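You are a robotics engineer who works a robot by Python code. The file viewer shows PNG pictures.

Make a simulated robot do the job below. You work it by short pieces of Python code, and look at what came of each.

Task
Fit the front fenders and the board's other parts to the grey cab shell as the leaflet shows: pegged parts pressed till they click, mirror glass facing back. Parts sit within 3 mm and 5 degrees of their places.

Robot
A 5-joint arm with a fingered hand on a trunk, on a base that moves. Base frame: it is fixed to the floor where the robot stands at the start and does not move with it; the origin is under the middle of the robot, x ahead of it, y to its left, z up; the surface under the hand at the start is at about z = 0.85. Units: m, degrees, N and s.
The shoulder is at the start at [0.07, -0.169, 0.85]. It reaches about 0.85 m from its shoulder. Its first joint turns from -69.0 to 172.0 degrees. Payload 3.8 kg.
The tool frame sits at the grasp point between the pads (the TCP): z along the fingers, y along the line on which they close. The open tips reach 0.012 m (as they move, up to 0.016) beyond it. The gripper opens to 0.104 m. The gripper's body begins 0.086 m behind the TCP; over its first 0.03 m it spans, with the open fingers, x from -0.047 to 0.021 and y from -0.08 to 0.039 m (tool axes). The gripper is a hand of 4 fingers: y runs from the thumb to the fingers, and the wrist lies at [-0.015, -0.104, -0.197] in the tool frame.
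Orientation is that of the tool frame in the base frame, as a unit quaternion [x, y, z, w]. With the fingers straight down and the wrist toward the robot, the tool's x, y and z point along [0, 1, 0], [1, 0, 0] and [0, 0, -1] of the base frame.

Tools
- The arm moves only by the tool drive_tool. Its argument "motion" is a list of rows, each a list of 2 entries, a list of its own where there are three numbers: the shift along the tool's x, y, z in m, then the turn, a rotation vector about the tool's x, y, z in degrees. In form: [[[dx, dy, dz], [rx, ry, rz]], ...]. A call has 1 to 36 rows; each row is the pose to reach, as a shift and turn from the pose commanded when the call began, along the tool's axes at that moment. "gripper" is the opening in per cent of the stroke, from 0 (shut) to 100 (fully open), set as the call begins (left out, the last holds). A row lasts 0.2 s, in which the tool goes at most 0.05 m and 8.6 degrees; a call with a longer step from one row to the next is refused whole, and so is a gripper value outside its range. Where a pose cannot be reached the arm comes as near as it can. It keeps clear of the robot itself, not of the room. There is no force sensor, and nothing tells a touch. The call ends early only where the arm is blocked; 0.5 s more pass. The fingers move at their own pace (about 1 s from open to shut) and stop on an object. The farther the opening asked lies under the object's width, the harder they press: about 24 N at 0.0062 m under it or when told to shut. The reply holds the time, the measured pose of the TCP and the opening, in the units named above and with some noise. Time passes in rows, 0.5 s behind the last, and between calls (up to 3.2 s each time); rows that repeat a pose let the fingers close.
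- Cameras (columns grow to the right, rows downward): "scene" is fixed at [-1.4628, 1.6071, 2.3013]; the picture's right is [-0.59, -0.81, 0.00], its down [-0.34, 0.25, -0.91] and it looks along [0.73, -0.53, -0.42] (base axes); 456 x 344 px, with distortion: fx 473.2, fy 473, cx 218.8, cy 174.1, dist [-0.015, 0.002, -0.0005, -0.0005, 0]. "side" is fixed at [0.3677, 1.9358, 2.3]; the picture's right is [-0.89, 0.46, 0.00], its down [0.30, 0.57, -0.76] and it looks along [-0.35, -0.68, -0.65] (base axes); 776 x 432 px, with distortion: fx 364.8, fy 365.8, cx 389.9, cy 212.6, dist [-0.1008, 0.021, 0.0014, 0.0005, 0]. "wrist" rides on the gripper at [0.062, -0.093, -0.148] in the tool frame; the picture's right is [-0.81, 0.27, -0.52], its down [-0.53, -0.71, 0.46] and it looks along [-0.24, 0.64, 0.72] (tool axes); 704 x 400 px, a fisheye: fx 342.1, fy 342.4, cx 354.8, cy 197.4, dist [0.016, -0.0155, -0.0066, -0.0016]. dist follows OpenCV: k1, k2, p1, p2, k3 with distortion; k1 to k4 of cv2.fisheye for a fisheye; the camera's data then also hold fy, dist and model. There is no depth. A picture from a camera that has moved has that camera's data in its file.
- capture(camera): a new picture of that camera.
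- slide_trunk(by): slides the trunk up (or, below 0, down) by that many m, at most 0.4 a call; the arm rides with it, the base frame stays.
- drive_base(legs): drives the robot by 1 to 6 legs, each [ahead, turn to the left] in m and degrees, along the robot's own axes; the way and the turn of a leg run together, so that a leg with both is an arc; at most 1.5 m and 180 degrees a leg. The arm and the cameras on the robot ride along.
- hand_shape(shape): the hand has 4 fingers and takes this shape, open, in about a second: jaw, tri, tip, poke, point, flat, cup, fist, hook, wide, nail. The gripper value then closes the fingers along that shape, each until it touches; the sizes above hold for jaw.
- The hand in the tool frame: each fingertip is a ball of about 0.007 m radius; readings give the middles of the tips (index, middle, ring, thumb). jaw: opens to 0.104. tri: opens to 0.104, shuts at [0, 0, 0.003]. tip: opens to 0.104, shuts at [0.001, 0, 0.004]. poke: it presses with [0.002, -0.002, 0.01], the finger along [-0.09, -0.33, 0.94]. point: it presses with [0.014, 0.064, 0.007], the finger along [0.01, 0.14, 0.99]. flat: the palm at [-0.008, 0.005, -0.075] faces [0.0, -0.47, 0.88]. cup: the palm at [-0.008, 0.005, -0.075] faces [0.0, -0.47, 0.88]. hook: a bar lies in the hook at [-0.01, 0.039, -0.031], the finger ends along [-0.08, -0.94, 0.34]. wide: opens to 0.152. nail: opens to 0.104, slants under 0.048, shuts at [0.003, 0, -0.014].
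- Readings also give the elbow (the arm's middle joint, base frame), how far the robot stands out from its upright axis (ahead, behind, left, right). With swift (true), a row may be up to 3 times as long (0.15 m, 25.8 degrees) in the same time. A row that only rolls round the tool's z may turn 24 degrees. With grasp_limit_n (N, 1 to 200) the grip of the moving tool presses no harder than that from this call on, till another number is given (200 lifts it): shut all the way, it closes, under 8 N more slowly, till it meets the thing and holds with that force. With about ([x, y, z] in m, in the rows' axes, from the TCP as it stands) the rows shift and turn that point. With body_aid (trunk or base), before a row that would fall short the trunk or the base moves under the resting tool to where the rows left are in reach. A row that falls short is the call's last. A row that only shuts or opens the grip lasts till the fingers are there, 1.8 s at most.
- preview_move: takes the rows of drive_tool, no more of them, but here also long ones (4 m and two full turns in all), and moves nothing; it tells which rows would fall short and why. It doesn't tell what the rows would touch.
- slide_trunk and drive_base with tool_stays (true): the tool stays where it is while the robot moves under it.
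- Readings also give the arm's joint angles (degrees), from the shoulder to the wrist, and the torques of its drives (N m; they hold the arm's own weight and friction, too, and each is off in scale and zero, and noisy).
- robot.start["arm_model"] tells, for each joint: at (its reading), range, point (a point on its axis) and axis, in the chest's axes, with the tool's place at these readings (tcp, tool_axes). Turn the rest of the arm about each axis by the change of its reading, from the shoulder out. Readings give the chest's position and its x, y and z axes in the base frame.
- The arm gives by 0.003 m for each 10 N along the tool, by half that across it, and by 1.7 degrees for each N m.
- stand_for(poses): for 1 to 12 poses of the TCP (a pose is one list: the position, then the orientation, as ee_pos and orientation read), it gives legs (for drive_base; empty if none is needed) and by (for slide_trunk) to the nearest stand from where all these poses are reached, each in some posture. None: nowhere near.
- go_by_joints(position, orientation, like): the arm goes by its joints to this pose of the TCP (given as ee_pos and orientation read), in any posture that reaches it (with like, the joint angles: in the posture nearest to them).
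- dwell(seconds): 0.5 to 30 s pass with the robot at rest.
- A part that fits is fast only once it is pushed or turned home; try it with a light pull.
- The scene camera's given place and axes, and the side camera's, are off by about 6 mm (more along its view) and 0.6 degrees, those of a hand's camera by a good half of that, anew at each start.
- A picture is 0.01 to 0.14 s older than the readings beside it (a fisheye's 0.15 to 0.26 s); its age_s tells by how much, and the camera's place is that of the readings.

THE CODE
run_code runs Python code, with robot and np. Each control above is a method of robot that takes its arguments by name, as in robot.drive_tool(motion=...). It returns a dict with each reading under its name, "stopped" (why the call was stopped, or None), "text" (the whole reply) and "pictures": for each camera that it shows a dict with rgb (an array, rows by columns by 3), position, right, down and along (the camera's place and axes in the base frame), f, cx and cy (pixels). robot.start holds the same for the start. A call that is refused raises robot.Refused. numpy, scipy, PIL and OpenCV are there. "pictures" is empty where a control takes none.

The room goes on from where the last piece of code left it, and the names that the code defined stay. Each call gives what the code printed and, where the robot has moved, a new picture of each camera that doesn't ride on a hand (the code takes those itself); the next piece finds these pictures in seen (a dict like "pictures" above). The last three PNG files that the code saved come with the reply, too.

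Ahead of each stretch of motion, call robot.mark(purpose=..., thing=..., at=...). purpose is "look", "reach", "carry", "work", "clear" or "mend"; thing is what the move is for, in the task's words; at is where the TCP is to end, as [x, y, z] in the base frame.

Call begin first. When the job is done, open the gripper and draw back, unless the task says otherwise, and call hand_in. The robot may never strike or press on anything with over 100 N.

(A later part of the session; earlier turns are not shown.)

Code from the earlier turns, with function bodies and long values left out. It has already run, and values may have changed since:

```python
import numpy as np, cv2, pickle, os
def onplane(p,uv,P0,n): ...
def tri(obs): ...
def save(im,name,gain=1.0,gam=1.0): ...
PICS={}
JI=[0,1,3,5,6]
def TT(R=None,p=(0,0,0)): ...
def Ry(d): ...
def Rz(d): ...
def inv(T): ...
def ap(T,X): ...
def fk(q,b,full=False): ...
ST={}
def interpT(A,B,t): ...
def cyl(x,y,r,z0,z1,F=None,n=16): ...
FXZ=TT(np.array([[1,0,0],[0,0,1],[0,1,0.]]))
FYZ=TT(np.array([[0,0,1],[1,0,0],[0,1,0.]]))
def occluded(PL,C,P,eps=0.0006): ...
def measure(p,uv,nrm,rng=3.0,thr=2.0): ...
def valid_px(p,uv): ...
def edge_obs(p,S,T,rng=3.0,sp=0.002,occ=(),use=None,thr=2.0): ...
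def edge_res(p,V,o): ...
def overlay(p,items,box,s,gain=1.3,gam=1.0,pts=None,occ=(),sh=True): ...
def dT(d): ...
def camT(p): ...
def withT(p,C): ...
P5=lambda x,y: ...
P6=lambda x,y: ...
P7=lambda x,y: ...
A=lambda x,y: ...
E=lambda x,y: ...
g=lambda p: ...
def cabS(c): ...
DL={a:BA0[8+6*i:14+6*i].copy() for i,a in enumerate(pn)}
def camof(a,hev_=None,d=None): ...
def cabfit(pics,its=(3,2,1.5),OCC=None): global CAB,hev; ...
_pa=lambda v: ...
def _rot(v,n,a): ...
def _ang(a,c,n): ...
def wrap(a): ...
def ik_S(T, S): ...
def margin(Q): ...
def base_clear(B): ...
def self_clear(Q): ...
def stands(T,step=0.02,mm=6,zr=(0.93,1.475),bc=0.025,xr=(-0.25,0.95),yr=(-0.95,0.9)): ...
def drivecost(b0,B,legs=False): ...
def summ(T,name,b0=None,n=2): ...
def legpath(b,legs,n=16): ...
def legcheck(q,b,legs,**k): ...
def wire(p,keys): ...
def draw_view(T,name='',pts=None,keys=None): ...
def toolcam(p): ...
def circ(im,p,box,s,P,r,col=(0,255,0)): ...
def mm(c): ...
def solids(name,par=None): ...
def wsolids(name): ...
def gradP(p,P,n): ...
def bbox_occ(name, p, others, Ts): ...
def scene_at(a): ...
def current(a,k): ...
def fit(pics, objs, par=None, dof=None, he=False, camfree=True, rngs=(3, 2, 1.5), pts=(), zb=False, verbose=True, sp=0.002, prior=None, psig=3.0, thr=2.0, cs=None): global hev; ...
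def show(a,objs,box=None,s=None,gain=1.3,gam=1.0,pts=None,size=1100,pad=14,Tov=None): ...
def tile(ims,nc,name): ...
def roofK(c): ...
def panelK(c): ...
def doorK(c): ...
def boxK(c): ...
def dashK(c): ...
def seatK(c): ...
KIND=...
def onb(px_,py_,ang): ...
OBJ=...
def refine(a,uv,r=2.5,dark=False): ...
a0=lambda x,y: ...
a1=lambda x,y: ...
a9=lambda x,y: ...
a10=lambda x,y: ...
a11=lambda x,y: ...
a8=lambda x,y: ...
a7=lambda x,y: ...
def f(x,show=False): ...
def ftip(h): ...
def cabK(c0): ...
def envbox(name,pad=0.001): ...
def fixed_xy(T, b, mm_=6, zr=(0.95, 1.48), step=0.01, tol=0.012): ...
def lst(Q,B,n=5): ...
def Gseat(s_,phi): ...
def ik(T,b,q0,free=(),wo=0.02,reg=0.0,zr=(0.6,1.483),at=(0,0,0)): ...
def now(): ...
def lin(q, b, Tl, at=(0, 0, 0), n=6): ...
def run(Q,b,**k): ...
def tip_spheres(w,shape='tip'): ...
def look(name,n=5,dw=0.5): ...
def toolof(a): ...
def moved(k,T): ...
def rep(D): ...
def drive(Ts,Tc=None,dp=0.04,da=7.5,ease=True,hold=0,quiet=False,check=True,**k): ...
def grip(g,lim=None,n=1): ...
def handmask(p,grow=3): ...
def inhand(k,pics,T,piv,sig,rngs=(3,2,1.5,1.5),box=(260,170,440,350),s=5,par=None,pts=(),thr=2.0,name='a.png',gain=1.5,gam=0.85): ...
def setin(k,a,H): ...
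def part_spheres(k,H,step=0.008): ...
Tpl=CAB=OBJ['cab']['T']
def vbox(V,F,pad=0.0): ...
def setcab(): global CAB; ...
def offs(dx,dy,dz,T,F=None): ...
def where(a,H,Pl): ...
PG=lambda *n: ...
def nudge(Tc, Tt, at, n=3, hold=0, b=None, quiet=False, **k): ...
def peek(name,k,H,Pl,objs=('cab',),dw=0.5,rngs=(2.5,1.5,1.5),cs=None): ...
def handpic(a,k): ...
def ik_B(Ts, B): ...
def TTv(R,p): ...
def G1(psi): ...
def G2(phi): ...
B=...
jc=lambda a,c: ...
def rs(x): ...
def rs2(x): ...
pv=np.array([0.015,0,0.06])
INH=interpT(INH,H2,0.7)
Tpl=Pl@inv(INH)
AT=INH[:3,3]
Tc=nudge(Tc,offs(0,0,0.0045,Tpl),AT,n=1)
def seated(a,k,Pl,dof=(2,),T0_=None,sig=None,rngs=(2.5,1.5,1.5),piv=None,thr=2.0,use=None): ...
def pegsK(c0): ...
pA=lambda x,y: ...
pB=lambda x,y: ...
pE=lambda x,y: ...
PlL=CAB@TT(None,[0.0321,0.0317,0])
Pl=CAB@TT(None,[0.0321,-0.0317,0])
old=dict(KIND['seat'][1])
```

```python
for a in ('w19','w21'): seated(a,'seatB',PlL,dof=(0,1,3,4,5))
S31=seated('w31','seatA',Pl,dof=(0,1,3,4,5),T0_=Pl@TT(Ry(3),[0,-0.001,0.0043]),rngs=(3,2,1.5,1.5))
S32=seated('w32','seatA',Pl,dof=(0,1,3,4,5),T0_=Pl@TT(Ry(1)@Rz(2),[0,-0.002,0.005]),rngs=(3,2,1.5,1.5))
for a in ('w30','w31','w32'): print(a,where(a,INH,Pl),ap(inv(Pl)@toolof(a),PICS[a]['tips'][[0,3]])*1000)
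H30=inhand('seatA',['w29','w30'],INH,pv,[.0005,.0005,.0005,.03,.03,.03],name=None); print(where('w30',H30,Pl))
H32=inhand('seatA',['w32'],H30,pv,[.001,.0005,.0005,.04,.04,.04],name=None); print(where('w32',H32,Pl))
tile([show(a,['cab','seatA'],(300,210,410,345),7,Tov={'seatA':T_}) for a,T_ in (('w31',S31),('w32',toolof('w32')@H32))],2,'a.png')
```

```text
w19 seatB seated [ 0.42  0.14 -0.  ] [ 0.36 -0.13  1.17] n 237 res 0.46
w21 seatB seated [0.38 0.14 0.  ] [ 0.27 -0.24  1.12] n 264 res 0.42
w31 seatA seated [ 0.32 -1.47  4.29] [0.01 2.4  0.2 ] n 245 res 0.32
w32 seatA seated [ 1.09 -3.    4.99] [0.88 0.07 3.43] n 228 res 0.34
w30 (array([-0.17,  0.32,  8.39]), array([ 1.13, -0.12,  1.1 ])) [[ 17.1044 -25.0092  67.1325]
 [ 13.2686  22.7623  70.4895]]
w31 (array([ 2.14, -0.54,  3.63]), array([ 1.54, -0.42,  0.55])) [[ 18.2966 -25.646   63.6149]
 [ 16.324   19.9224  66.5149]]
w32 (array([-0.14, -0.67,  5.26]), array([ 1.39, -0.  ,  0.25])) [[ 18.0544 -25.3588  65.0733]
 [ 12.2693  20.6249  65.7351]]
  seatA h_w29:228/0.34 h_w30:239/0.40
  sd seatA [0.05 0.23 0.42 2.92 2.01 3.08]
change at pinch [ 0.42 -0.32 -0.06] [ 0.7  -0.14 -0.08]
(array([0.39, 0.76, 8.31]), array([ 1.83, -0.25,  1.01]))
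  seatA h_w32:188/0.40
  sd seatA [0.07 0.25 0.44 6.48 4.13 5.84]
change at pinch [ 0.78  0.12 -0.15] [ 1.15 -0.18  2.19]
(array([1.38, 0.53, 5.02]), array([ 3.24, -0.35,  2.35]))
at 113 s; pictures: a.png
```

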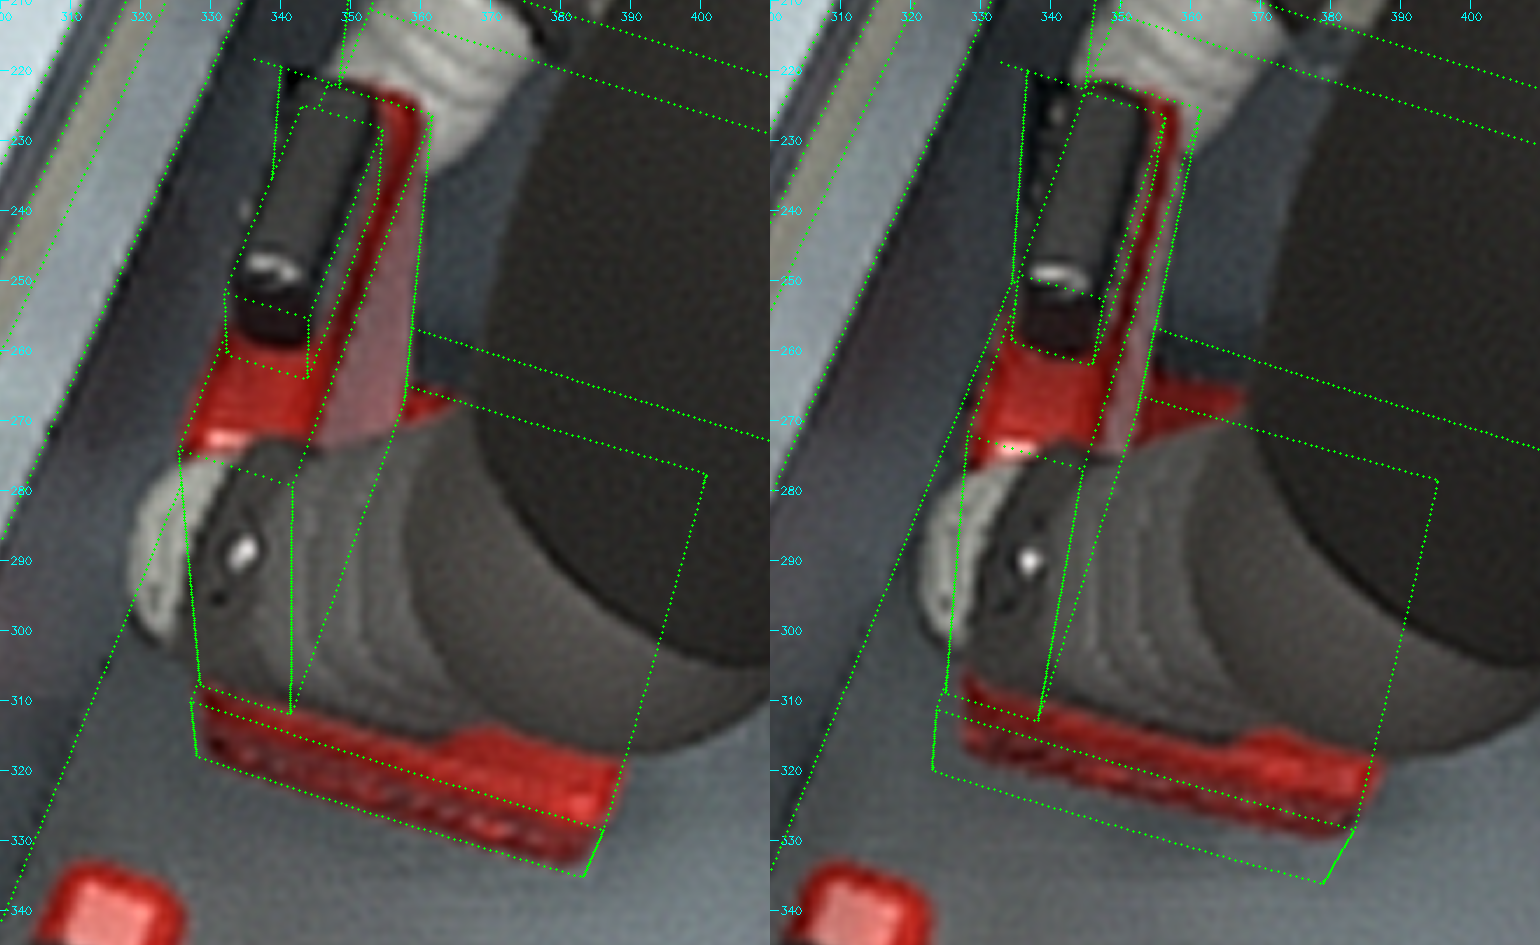

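```python
import inspect, glob
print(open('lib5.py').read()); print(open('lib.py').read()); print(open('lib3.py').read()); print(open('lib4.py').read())
save(show('w32',['cab','pegs','seatA','seatB'],(180,90,480,380),4,Tov={'seatA':S32}),'a.png')
```

```text
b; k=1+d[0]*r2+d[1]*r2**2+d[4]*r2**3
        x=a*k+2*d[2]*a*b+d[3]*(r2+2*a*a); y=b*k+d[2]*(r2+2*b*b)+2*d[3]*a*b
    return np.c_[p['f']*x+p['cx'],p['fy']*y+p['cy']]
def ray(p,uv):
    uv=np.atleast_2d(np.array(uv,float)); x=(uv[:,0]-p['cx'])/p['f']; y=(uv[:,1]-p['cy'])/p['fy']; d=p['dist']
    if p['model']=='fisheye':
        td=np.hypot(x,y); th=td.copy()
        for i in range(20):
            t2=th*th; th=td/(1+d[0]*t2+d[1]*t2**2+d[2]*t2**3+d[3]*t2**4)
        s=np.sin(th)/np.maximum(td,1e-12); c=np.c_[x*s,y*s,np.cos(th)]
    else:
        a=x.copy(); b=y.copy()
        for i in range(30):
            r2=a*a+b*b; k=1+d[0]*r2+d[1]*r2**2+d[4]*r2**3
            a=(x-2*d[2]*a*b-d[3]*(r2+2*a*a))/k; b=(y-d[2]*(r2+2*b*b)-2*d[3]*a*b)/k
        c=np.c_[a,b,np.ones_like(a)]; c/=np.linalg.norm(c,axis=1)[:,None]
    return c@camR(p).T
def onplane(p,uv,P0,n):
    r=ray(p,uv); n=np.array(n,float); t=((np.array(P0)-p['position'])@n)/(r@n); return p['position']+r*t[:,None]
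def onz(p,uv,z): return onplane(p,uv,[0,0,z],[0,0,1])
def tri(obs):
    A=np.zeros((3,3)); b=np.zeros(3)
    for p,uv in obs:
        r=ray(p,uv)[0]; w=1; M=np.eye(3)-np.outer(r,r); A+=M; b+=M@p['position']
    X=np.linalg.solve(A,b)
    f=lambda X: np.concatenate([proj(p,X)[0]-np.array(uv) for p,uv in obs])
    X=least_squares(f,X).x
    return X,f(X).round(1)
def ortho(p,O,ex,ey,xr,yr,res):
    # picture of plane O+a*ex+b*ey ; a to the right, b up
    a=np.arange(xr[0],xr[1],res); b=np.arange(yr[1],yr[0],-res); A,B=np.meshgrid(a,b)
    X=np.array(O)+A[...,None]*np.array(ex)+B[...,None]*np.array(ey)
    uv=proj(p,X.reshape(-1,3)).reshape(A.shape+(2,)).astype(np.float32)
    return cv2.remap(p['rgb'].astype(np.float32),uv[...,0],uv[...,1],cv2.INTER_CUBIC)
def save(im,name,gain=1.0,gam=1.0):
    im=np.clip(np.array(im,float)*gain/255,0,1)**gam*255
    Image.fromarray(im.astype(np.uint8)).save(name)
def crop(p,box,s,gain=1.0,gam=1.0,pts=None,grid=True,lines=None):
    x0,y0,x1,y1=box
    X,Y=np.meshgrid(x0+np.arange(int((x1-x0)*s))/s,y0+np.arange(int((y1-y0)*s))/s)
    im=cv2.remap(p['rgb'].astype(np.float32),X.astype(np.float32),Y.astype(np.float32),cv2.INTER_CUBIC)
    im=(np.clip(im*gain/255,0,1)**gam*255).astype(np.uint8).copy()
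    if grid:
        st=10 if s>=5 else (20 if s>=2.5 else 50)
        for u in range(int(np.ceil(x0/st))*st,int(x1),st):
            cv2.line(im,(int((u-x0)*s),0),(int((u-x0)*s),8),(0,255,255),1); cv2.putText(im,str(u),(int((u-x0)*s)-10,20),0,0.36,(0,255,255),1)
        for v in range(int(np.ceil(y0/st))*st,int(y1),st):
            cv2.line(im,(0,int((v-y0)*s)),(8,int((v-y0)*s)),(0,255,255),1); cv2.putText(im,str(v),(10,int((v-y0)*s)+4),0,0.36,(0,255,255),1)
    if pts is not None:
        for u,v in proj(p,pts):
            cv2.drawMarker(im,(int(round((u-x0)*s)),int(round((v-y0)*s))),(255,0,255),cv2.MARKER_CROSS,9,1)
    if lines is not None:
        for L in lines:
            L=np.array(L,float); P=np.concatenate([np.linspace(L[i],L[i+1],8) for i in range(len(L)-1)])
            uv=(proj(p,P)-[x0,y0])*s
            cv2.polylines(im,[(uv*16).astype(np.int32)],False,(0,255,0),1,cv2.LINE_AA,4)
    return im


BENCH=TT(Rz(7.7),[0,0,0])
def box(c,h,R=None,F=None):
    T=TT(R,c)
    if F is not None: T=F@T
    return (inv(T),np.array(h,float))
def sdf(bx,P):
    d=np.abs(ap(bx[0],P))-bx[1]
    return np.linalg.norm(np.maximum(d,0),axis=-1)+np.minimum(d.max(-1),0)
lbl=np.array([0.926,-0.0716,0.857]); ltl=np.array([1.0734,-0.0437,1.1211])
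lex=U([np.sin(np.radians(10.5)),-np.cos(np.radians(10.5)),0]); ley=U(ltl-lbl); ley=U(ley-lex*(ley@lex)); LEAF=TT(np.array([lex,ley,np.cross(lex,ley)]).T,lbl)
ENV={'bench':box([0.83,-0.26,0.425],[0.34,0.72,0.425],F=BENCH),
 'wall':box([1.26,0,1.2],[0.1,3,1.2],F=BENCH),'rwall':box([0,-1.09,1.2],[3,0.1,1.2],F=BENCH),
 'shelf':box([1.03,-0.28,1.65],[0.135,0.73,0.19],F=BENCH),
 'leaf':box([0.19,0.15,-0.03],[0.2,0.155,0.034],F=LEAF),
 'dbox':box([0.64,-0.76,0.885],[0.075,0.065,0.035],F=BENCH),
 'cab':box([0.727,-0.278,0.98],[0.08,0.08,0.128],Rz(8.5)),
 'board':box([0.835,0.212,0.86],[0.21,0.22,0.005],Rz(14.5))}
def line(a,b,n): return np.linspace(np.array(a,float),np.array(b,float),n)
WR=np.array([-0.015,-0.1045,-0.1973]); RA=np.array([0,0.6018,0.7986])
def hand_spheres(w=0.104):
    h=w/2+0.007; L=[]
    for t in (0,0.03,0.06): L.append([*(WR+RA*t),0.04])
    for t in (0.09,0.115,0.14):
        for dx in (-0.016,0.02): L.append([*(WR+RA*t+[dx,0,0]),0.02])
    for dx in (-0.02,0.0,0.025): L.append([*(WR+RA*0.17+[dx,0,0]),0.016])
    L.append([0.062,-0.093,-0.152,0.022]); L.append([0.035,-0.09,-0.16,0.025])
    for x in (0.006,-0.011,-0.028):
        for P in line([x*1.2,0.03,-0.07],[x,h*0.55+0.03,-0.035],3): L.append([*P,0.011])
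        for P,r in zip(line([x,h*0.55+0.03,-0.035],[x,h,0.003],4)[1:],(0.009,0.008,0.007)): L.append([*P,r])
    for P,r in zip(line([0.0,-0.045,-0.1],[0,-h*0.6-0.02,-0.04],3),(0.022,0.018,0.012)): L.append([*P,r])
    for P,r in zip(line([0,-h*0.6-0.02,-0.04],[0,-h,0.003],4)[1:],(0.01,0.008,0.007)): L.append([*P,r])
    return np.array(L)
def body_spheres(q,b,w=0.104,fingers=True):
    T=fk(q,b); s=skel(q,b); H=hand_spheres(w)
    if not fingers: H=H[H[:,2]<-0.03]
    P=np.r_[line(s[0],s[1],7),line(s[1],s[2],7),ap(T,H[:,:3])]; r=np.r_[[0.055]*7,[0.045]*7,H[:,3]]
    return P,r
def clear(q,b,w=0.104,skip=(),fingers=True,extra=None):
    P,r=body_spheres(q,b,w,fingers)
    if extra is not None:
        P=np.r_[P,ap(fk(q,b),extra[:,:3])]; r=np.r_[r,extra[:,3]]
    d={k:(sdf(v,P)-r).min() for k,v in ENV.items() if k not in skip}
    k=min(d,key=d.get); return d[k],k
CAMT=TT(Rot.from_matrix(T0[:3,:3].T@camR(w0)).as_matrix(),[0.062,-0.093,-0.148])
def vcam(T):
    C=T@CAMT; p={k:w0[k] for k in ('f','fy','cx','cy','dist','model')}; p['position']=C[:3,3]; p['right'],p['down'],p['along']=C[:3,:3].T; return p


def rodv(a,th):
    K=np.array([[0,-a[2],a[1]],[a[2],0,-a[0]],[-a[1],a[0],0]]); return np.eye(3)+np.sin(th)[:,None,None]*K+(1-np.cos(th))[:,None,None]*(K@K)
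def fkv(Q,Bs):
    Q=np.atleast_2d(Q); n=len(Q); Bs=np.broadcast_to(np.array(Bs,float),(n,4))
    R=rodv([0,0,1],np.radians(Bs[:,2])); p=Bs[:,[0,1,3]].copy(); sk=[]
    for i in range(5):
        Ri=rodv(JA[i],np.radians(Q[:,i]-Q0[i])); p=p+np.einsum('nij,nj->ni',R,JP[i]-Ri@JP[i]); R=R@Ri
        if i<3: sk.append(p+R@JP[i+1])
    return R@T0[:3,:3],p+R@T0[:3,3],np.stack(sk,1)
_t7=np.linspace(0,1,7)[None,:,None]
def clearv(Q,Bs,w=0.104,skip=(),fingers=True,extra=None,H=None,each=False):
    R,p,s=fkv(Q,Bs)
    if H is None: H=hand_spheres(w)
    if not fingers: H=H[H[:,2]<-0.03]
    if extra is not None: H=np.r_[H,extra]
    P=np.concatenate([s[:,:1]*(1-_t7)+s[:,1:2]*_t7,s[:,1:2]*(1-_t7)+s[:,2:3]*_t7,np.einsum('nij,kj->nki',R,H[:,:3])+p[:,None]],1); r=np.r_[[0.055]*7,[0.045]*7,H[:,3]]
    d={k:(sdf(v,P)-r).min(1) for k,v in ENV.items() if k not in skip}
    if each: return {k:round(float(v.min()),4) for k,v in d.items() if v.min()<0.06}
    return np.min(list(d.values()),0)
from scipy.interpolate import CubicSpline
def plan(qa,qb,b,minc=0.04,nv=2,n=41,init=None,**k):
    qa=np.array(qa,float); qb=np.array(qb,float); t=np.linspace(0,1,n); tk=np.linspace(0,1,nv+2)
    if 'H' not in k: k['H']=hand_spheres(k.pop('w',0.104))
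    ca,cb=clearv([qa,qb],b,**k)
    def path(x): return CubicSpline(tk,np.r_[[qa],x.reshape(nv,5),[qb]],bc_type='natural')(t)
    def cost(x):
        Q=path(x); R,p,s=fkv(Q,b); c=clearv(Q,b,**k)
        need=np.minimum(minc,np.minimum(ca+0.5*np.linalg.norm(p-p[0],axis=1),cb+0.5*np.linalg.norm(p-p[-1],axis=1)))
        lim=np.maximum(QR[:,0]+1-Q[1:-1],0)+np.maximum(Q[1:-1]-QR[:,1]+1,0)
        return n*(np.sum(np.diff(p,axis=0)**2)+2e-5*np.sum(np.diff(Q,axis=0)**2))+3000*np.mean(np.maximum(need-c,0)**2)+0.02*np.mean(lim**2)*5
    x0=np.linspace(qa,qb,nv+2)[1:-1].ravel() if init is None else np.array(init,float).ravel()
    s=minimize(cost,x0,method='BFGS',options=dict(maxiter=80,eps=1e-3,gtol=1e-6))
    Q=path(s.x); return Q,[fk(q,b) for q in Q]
at 113 s; pictures: a.png
```

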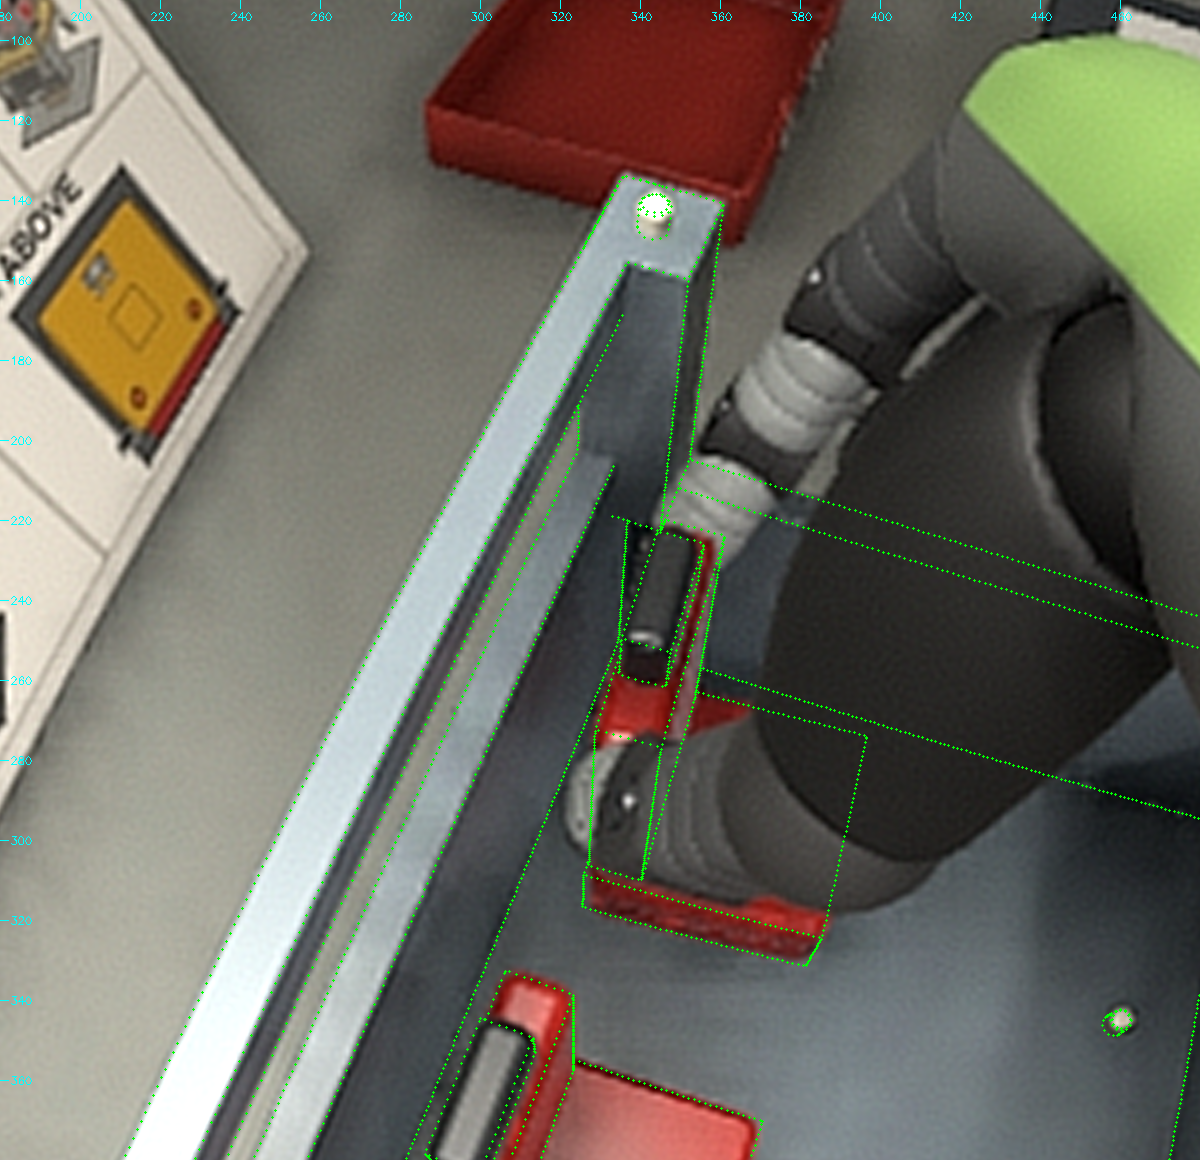

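```python
np.set_printoptions(suppress=True,linewidth=160,precision=4)
T32=toolof('w32'); C32=inv(CAB)@T32; print(C32)
print('tips cab',(ap(C32,PICS['w32']['tips'])*1000).round(1))
print(inv(CAB)@Tc, inv(CAB)@Tpl, inv(CAB)@ST['T'],sep='\n')
print(KIND[OBJ['seatA']['kind']][1] if 'kind' in OBJ['seatA'] else OBJ['seatA'].keys())
print(rep(inv(Pl)@S32)); print(AT,pv)
Hn=inv(T32)@S32; print(Hn, INH,sep='\n')
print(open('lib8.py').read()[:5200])
```

```text
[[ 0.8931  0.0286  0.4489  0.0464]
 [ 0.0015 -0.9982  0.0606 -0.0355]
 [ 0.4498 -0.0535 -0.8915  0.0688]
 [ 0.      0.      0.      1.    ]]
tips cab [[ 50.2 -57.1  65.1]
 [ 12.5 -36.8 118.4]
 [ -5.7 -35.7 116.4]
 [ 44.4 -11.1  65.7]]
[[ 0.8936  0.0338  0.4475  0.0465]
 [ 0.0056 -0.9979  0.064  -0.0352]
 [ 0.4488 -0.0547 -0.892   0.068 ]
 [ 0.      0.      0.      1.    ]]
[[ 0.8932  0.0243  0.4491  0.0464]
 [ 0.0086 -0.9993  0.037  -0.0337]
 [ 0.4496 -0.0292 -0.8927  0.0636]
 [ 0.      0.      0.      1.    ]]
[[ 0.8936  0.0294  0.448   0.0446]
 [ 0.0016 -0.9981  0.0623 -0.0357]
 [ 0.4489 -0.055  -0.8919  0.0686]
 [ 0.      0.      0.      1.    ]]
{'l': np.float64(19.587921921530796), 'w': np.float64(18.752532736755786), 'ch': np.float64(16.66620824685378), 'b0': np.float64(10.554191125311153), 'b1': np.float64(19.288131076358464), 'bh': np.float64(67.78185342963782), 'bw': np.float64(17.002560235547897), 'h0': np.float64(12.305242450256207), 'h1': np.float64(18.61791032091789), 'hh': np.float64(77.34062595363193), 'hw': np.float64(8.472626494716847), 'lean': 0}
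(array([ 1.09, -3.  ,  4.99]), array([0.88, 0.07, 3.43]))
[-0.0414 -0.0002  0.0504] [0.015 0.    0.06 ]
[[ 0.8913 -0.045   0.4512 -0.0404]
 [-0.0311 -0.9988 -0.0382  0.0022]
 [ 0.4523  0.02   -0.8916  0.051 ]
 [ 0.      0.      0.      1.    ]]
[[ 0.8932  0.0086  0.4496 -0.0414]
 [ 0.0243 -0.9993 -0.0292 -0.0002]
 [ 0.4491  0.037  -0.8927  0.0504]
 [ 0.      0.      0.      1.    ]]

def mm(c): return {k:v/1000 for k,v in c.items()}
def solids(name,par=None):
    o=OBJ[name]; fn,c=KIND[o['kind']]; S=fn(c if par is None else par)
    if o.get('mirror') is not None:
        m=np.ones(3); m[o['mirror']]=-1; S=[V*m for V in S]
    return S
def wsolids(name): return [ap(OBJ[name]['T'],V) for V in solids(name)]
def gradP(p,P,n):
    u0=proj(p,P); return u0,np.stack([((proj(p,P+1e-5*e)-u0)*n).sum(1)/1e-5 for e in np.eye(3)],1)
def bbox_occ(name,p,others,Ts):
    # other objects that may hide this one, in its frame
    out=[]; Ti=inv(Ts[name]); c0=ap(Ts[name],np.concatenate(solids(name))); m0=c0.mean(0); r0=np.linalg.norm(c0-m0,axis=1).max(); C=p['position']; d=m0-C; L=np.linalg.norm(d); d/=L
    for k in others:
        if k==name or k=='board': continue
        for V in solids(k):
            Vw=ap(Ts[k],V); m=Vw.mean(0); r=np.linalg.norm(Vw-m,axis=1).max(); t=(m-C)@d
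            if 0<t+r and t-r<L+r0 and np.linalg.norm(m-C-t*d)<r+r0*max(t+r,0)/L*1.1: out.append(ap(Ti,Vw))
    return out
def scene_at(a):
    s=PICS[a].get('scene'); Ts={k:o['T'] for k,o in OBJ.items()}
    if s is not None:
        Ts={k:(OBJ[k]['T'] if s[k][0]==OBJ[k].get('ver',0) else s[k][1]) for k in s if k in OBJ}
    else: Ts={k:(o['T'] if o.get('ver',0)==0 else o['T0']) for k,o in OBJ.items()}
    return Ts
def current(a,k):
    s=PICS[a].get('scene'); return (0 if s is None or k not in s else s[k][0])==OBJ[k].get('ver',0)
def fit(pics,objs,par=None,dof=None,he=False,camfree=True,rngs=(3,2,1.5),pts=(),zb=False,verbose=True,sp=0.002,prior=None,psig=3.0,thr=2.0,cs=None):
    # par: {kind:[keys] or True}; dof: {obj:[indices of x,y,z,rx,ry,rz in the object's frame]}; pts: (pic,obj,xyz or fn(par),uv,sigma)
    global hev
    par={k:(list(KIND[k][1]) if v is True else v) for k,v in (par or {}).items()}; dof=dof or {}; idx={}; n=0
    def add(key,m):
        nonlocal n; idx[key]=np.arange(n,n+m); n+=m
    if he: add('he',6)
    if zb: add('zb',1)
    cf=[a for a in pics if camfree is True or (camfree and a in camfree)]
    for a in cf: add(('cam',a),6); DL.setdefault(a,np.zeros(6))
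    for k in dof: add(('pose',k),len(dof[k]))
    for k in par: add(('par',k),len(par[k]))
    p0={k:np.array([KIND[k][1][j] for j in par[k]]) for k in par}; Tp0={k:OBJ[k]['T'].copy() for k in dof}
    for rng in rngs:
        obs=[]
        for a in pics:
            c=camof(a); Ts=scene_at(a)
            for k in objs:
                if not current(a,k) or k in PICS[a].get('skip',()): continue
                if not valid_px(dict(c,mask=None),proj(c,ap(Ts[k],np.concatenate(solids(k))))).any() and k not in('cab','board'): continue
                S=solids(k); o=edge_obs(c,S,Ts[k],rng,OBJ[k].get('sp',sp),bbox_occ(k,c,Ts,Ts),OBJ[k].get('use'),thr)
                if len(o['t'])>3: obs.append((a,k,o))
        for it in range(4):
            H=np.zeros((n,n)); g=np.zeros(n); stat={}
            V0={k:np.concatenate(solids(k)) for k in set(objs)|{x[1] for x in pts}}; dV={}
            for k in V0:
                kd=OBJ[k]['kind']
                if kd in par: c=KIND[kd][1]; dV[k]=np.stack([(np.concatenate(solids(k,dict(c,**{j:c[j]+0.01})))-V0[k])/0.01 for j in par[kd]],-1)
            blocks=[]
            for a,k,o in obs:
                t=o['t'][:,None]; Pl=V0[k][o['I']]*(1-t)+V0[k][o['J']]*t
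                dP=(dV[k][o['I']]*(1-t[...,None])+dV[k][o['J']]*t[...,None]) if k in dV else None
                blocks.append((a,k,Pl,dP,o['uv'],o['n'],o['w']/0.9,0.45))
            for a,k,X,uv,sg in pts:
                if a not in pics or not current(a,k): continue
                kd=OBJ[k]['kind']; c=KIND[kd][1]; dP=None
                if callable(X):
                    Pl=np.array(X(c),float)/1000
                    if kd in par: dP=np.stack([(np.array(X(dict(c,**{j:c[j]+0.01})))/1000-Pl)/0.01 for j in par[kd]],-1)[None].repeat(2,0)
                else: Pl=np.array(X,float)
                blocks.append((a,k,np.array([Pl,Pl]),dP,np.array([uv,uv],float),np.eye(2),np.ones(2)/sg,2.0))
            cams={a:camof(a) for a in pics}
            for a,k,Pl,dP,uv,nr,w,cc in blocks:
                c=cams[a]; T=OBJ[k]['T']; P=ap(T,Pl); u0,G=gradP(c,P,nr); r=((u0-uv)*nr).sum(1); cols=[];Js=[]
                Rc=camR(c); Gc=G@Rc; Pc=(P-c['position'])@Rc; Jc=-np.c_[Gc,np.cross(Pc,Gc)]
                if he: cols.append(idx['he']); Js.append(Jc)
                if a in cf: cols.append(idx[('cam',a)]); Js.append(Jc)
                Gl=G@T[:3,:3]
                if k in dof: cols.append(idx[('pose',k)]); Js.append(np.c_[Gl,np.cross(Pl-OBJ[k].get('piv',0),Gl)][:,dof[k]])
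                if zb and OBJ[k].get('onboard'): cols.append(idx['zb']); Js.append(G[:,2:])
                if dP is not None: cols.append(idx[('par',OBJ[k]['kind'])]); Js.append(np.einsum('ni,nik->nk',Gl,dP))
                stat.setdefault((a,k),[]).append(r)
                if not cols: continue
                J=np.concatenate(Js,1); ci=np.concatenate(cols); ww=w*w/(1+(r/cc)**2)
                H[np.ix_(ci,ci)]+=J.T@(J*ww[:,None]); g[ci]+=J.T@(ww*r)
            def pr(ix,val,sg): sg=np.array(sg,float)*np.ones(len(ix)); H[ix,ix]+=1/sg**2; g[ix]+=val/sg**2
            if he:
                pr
at 113 s; pictures: none, as the robot has not moved
```

```python
BIAS=TT(Rz(1.1),[0.0004,0.00015,0])
Hn=inv(T32)@S32@inv(BIAS)
dT_=Tc@inv(T32)   # commanded = dT_ @ true
AT=Hn[:3,3].copy()
Tt=dT_@offs(0,0,0.008,Pl)@inv(Hn)
q_,b_,d_,a_=ik(Tt,ST['bb'],ST['q'],at=AT); print(q_,d_,a_,rep(inv(Pl)@inv(dT_)@fk(q_,ST['bb'])@Hn))
for fr in ([3],[2]):
    q2,b2,d2,a2=ik(Tt,ST['bb'],ST['q'],free=fr,at=AT); print(fr,q2,b2,d2,a2)
print(ST['bb'],ST['b'])
```

```text
[  5.6695  37.6152 101.115  -89.5078 110.1265] 0.02305247132212467 1.7216505520634415 (array([-0.01, -0.02,  8.01]), array([1.62, 0.03, 0.6 ]))
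[3] [  7.7616  39.0708 105.5243 -95.9649 109.0008] [ 0.1787  0.0005 16.301   1.4025] 4.4754520913118095e-13 4.9301731255225526e-14
[2] [  3.022   40.1538 102.1455 -90.2911 113.7445] [ 0.1787  0.0005 18.4391  1.4389] 4.154074181055224e-13 2.153161494475842e-14
[ 0.1787  0.0005 16.301   1.4389] [ 0.1779 -0.0004 16.4578  1.438 ]
at 113 s; pictures: none, as the robot has not moved
```

```python
robot.mark(purpose='mend',thing='right seat',at=Tt[:3,3].tolist())
Tc=nudge(Tc,[offs(0,0.0008,0.002,Tc),Tt],AT,n=1)
p=peek('w33','seatA',Hn,Pl,objs=('cab','pegs','seatB'))
S33=seated('w33','seatA',Pl,dof=(0,1,3,5),T0_=toolof('w33')@Hn@BIAS,piv=pv)
S33b=seated('w33','seatA',Pl,dof=(0,1,2,3,4,5),T0_=S33,piv=pv)
print('tips cab',(ap(inv(CAB)@toolof('w33'),p['tips'])*1000).round(1)[[0,3]])
save(show('w33',['cab','pegs','seatA','seatB'],(280,170,440,370),6,Tov={'seatA':S33}),'a.png')
```

```text
nudge [(np.float64(0.0), np.float64(0.03)), (np.float64(0.02), np.float64(1.72))] t 113.6 None w 0.0309 tq [ 8.49  9.27  6.82  0.39 -0.05] z 1.438 []
  cab w33:346/0.21
  pegs w33:91/0.25
  seatB w33:120/0.56
  cam w33 [-0.3  0.9  0.8 -0.6  0.6  1.7]
w33 part off [ 0.62 -0.59  7.25] [1.66 0.07 0.81] tips [[0.0017, 0.0218, 0.0037], [-0.0002, -0.0243, 0.0025]]
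w33 seatA seated [ 1.41 -0.77  7.24] [1.73 0.03 3.69] n 216 res 0.35
w33 seatA seated [ 1.25 -0.59  7.92] [1.69 0.17 3.84] n 215 res 0.32
tips cab [[ 49.5 -55.8  67. ]
 [ 47.2  -9.8  70.3]]
at 114 s; pictures: scene, side, a.png
```

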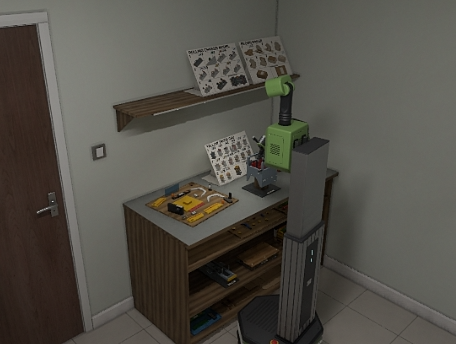

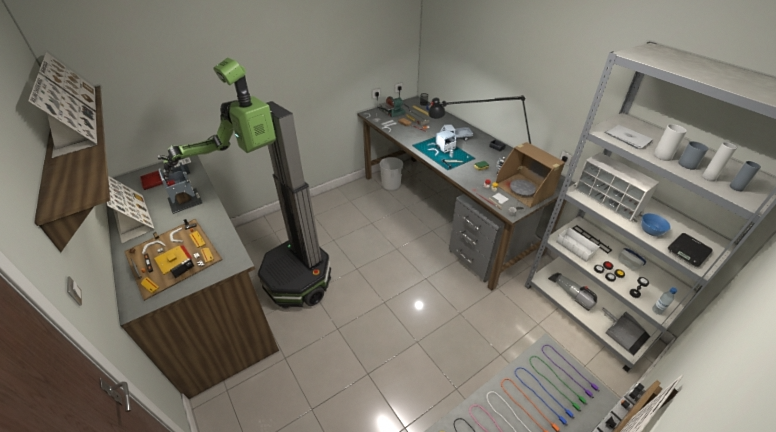

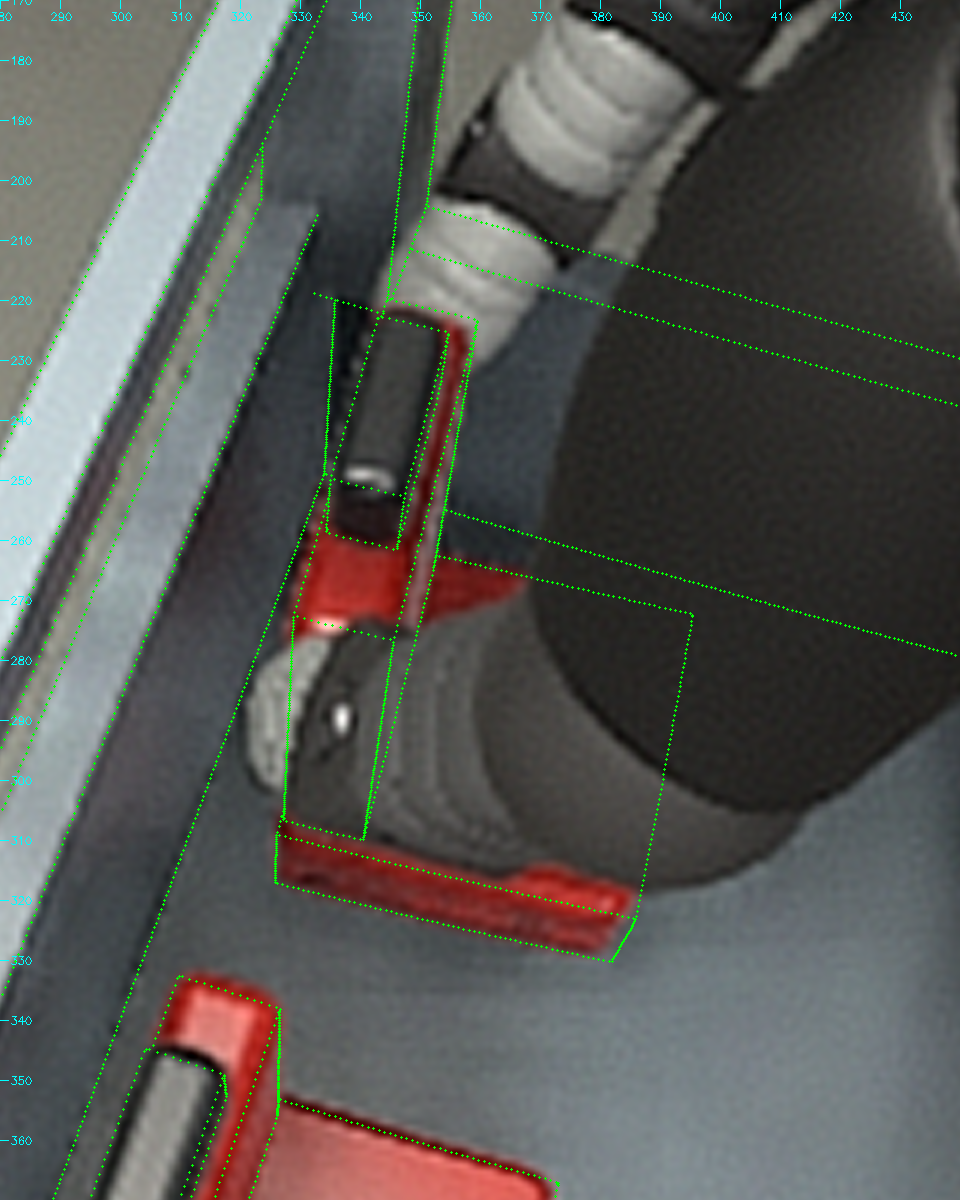

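```python
T33=toolof('w33'); Sm=interpT(S33,S33b,0.5)
Hn=inv(T33)@Sm@inv(BIAS); dT_=Tc@inv(T33); AT=Hn[:3,3].copy()
def tgt(dx,dy,dz,yaw=0): return dT_@offs(dx/1000,dy/1000,dz/1000,Pl@TT(Rz(yaw)))@inv(Hn)
for yw in (0,-1):
    q_,b_,d_,a_=ik(tgt(0,0,5.5,yw),ST['bb'],ST['q'],at=AT); print(q_,d_,a_,rep(inv(Pl)@inv(dT_)@fk(q_,ST['bb'])@Hn))
```

```text
[  5.977   37.3044 100.678  -90.2999 111.5321] 0.03540001089596268 2.641794831500127 (array([-0.02, -0.03,  5.52]), array([2.49, 0.01, 0.89]))
[  6.2993  37.1828 100.4275 -90.8433 112.1007] 0.03993438089770921 2.9770536492008244 (array([-0.02, -0.03,  5.52]), array([ 2.81,  0.01, -0.01]))
at 114 s; pictures: none, as the robot has not moved
```

```python
robot.mark(purpose='work',thing='right seat',at=tgt(0,0,0)[:3,3].tolist())
Tc=nudge(Tc,[tgt(0,0,6.0),tgt(0,0,4.0),tgt(0,0,2.0)],AT,n=1)
p=peek('w34','seatA',Hn,Pl,objs=('cab','pegs','seatB'))
S34=seated('w34','seatA',Pl,dof=(0,1,3,5),T0_=toolof('w34')@Hn@BIAS,piv=pv)
S34b=seated('w34','seatA',Pl,dof=(0,1,2,3,4,5),T0_=S34,piv=pv)
print('tips cab',(ap(inv(CAB)@toolof('w34'),p['tips'])*1000).round(1)[[0,3]], np.array(ST['r']['joint torques'])[JI])
tile([show('w34',['cab','pegs','seatA','seatB'],(290,190,430,360),5,Tov={'seatA':S34}),show('w34',['seatA'],(290,190,430,360),5,Tov={'seatA':Pl@BIAS})],2,'a.png')
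```

```text
nudge [(np.float64(0.04), np.float64(2.62)), (np.float64(0.04), np.float64(2.71)), (np.float64(0.04), np.float64(2.81))] t 115.0 None w 0.0312 tq [ 5.21  8.79  5.27 -0.01 -0.02] z 1.4387 []
  cab w34:308/0.24
  pegs w34:82/1.13
  seatB w34:105/0.57
  cam w34 [-0.8  0.5  0.3 -0.1 -1.2  2.5]
w34 part off [ 0.65 -0.33  5.8 ] [ 2.54 -0.35  0.88] tips [[0.0017, 0.0218, 0.0037], [0.0019, -0.024, 0.0039]]
w34 seatA seated [0.93 0.79 5.87] [ 4.02 -0.37  2.75] n 172 res 0.47
w34 seatA seated [0.79 1.13 6.78] [ 4.02 -0.43  3.09] n 184 res 0.55
tips cab [[ 48.  -56.6  65. ]
 [ 49.6 -11.   68.7]] [ 5.77  8.46  5.52 -0.2  -0.05]
at 116 s; pictures: scene, side, a.png
```

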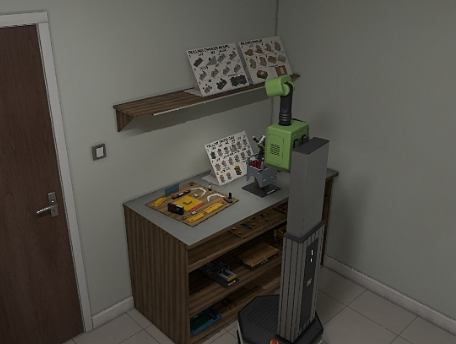

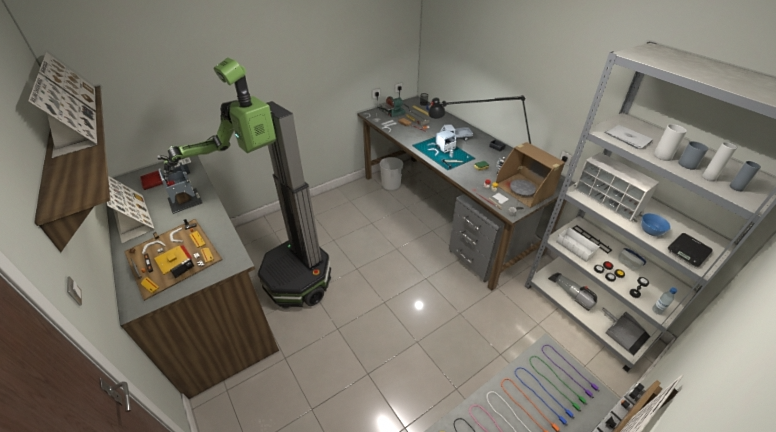

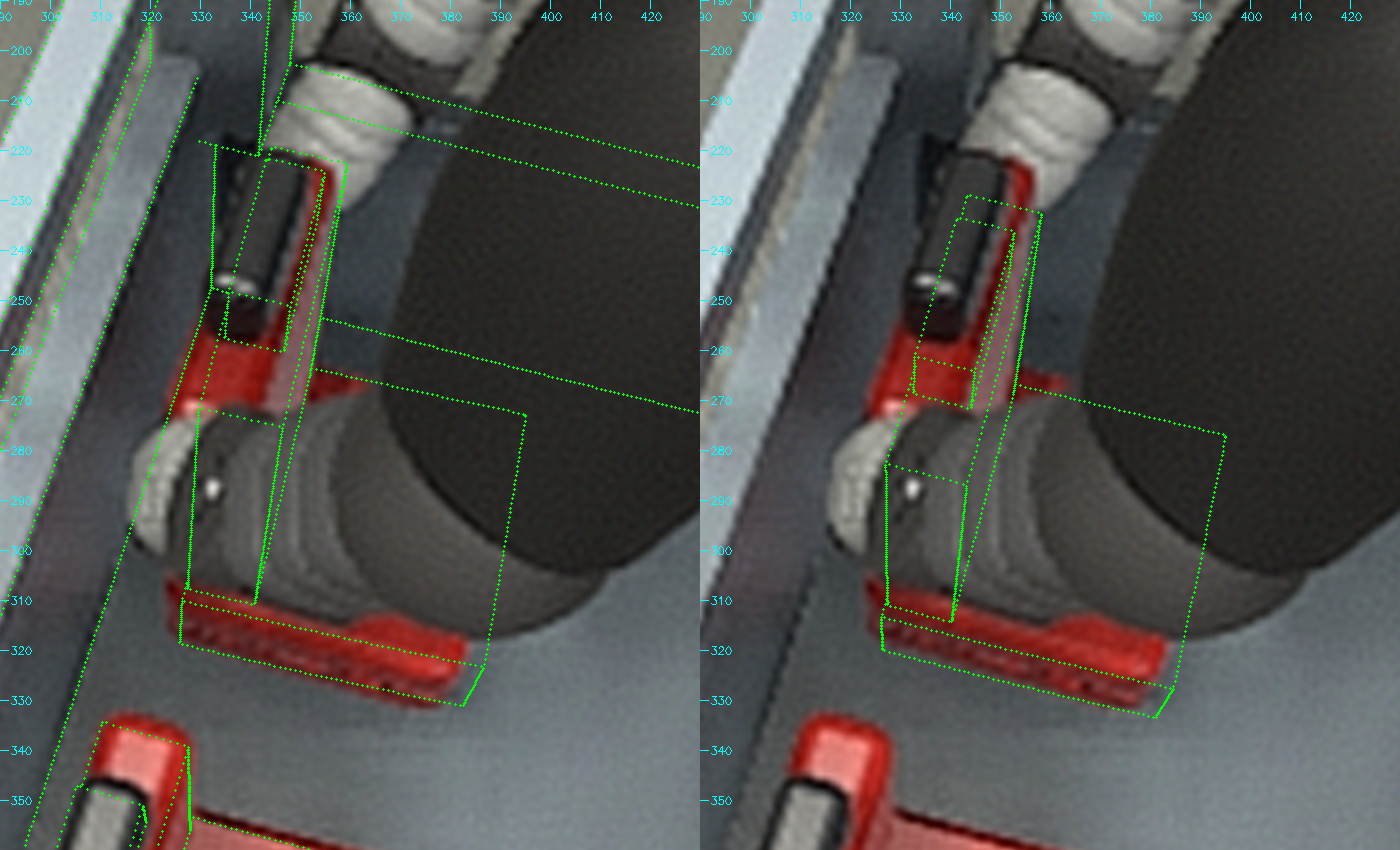

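```python
for a in PICS:
    if a.startswith('w') and int(''.join(c for c in a if c.isdigit()) or 0)>=14:
        try: print(a,(ap(inv(CAB),toolof(a)[:3,3])*1000).round(1),PICS[a].get('skip'),PICS[a].get('tips',np.zeros((4,3)))[[0,3]].tolist())
        except Exception as e: print(a,e)
print(rep(inv(CAB)@OBJ['seatB']['T']))
save(show('w34',['cab','pegs','seatB'],(200,0,704,400),2.5),'a.png')
```

```text
w14 [238.  664.2 -54.5] None [[0.0013, 0.0195, 0.0034], [0.0001, -0.0268, 0.0033]]
w15 [242.5 660.7  -6.7] None [[-0.0001, 0.02, 0.0037], [0.0001, -0.0268, 0.0033]]
w16 [ 28.9  48.7 198.1] {'seatB'} [[0.0003, 0.02, 0.0038], [-0.001, -0.0263, 0.0018]]
w17 [45.5 28.8 74.2] {'seatB'} [[0.0003, 0.02, 0.0038], [-0.001, -0.0263, 0.0018]]
w18 [45.4 28.7 63. ] {'seatB'} [[0.0003, 0.02, 0.0038], [-0.001, -0.0263, 0.0018]]
w19 [45.4 29.3 62.3] {'seatB'} [[0.0003, 0.02, 0.0038], [-0.001, -0.0263, 0.0018]]
w20 [44.9 29.5 60.8] {'seatB'} [[0.0005, 0.02, 0.0031], [-0.0003, -0.0263, 0.0018]]
w21 [45.3 29.1 63.3] set() [[0.0001, 0.02, 0.0037], [-0.0008, -0.0263, 0.0019]]
w22 [ 15.6  25.6 156.5] set() [[-0.0001, 0.0301, 0.0044], [-0.0001, -0.0323, 0.0028]]
w23 [337.  384.6  -5.6] set() [[0.0007, 0.0267, 0.0038], [0.0001, -0.0272, 0.0031]]
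w24 [337.3 381.9 -56.5] None [[0.0012, 0.0103, 0.004], [0.0009, -0.0092, 0.0028]]
w25 [328.5 383.4  19.2] {'seatA'} [[0.0012, 0.0103, 0.004], [0.0009, -0.0092, 0.0028]]
w26 [224.7 676.1 -45.2] {'seatA'} [[0.0012, 0.0103, 0.004], [0.0016, -0.0096, 0.0031]]
w27 [233.2 666.6 -13.6] set() [[-0.0002, 0.035, 0.0038], [0.0004, -0.0361, 0.0025]]
w28 [225.5 676.4 -55.5] None [[-0.0002, 0.035, 0.0038], [0.0004, -0.0361, 0.0025]]
w29 [225.7 674.8  13.8] {'seatA'} [[-0.0009, 0.0217, 0.0039], [0.0, -0.0244, 0.0029]]
w30 [ 46.2 -34.   71.9] {'seatA'} [[0.0001, 0.023, 0.0042], [-0.001, -0.025, 0.0025]]
w31 [ 48.2 -35.5  67.2] {'seatA'} [[0.0002, 0.0221, 0.0028], [0.0, -0.0236, 0.0023]]
w32 [ 46.4 -35.5  68.8] {'seatA'} [[0.0017, 0.0218, 0.0037], [-0.0031, -0.0243, 0.0033]]
w33 [ 46.3 -34.2  71. ] {'seatA'} [[0.0017, 0.0218, 0.0037], [-0.0002, -0.0243, 0.0025]]
w34 [ 45.4 -35.   69.3] {'seatA'} [[0.0017, 0.0218, 0.0037], [0.0019, -0.024, 0.0039]]
(array([32.1, 31.7,  0. ]), array([0., 0., 0.]))
at 116 s; pictures: a.png
```

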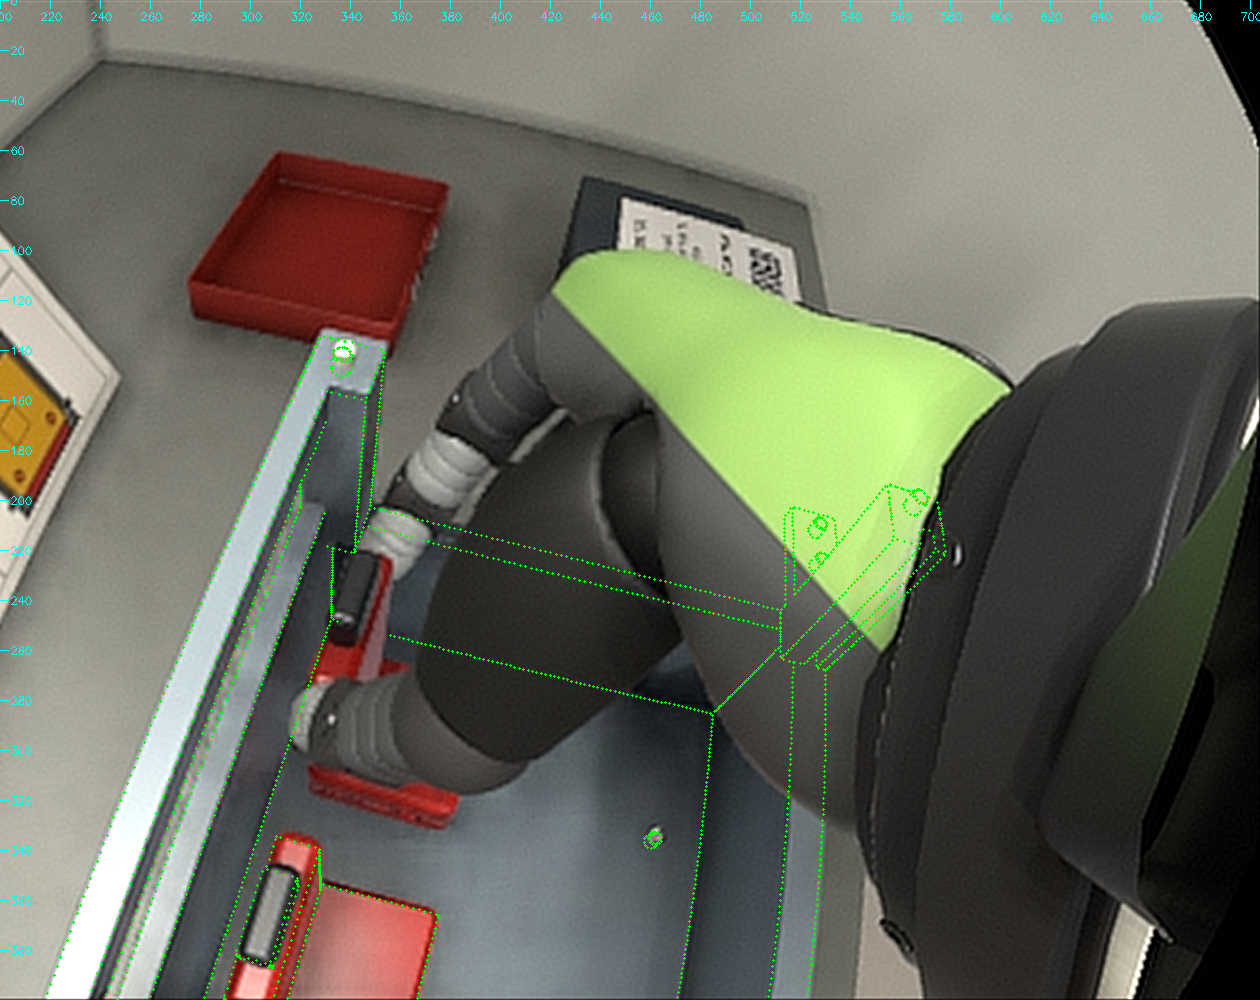

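```python
DL['w34']=np.zeros(6); OBJ['seatA']['T']=S34
fit(['w34'],['cab','pegs','seatB'],rngs=(5,4,3,2,1.5,1.5),cs=[.003]*3+[.01]*3)
print(rep(inv(CAB)@toolof('w34')),where('w34',Hn,Pl))
S34=seated('w34','seatA',Pl,dof=(0,1,3,4,5),T0_=offs(0.001,0,0,toolof('w34')@Hn@BIAS),piv=pv,rngs=(4,3,2,1.5,1.5))
S34b=seated('w34','seatA',Pl,dof=(0,1,2,3,4,5),T0_=S34,piv=pv)
PlB=OBJ['seatB']['T']
tile([show('w34',['cab','pegs','seatA','seatB'],(290,190,430,360),5,Tov={'seatA':S34b}),show('w21',['cab','seatB'],(290,190,430,360),5,Tov={'seatB':PlB})],2,'a.png')
```

```text
cab w34:345/0.21
  pegs w34:100/0.43
  seatB w34:115/0.67
  cam w34 [-2.   1.2  1.4 -1.8  2.5  0.2]
(array([ 45.66, -34.74,  67.78]), array([-170.91,    4.2 ,  -41.  ])) (array([ 0.59, -0.04,  4.34]), array([ 2.57, -0.09,  0.84]))
w34 seatA seated [2.14 1.75 4.54] [ 3.45  0.37 -2.07] n 246 res 0.35
w34 seatA seated [2.25 1.77 4.62] [ 3.35  0.29 -2.28] n 249 res 0.33
at 116 s; pictures: a.png
```

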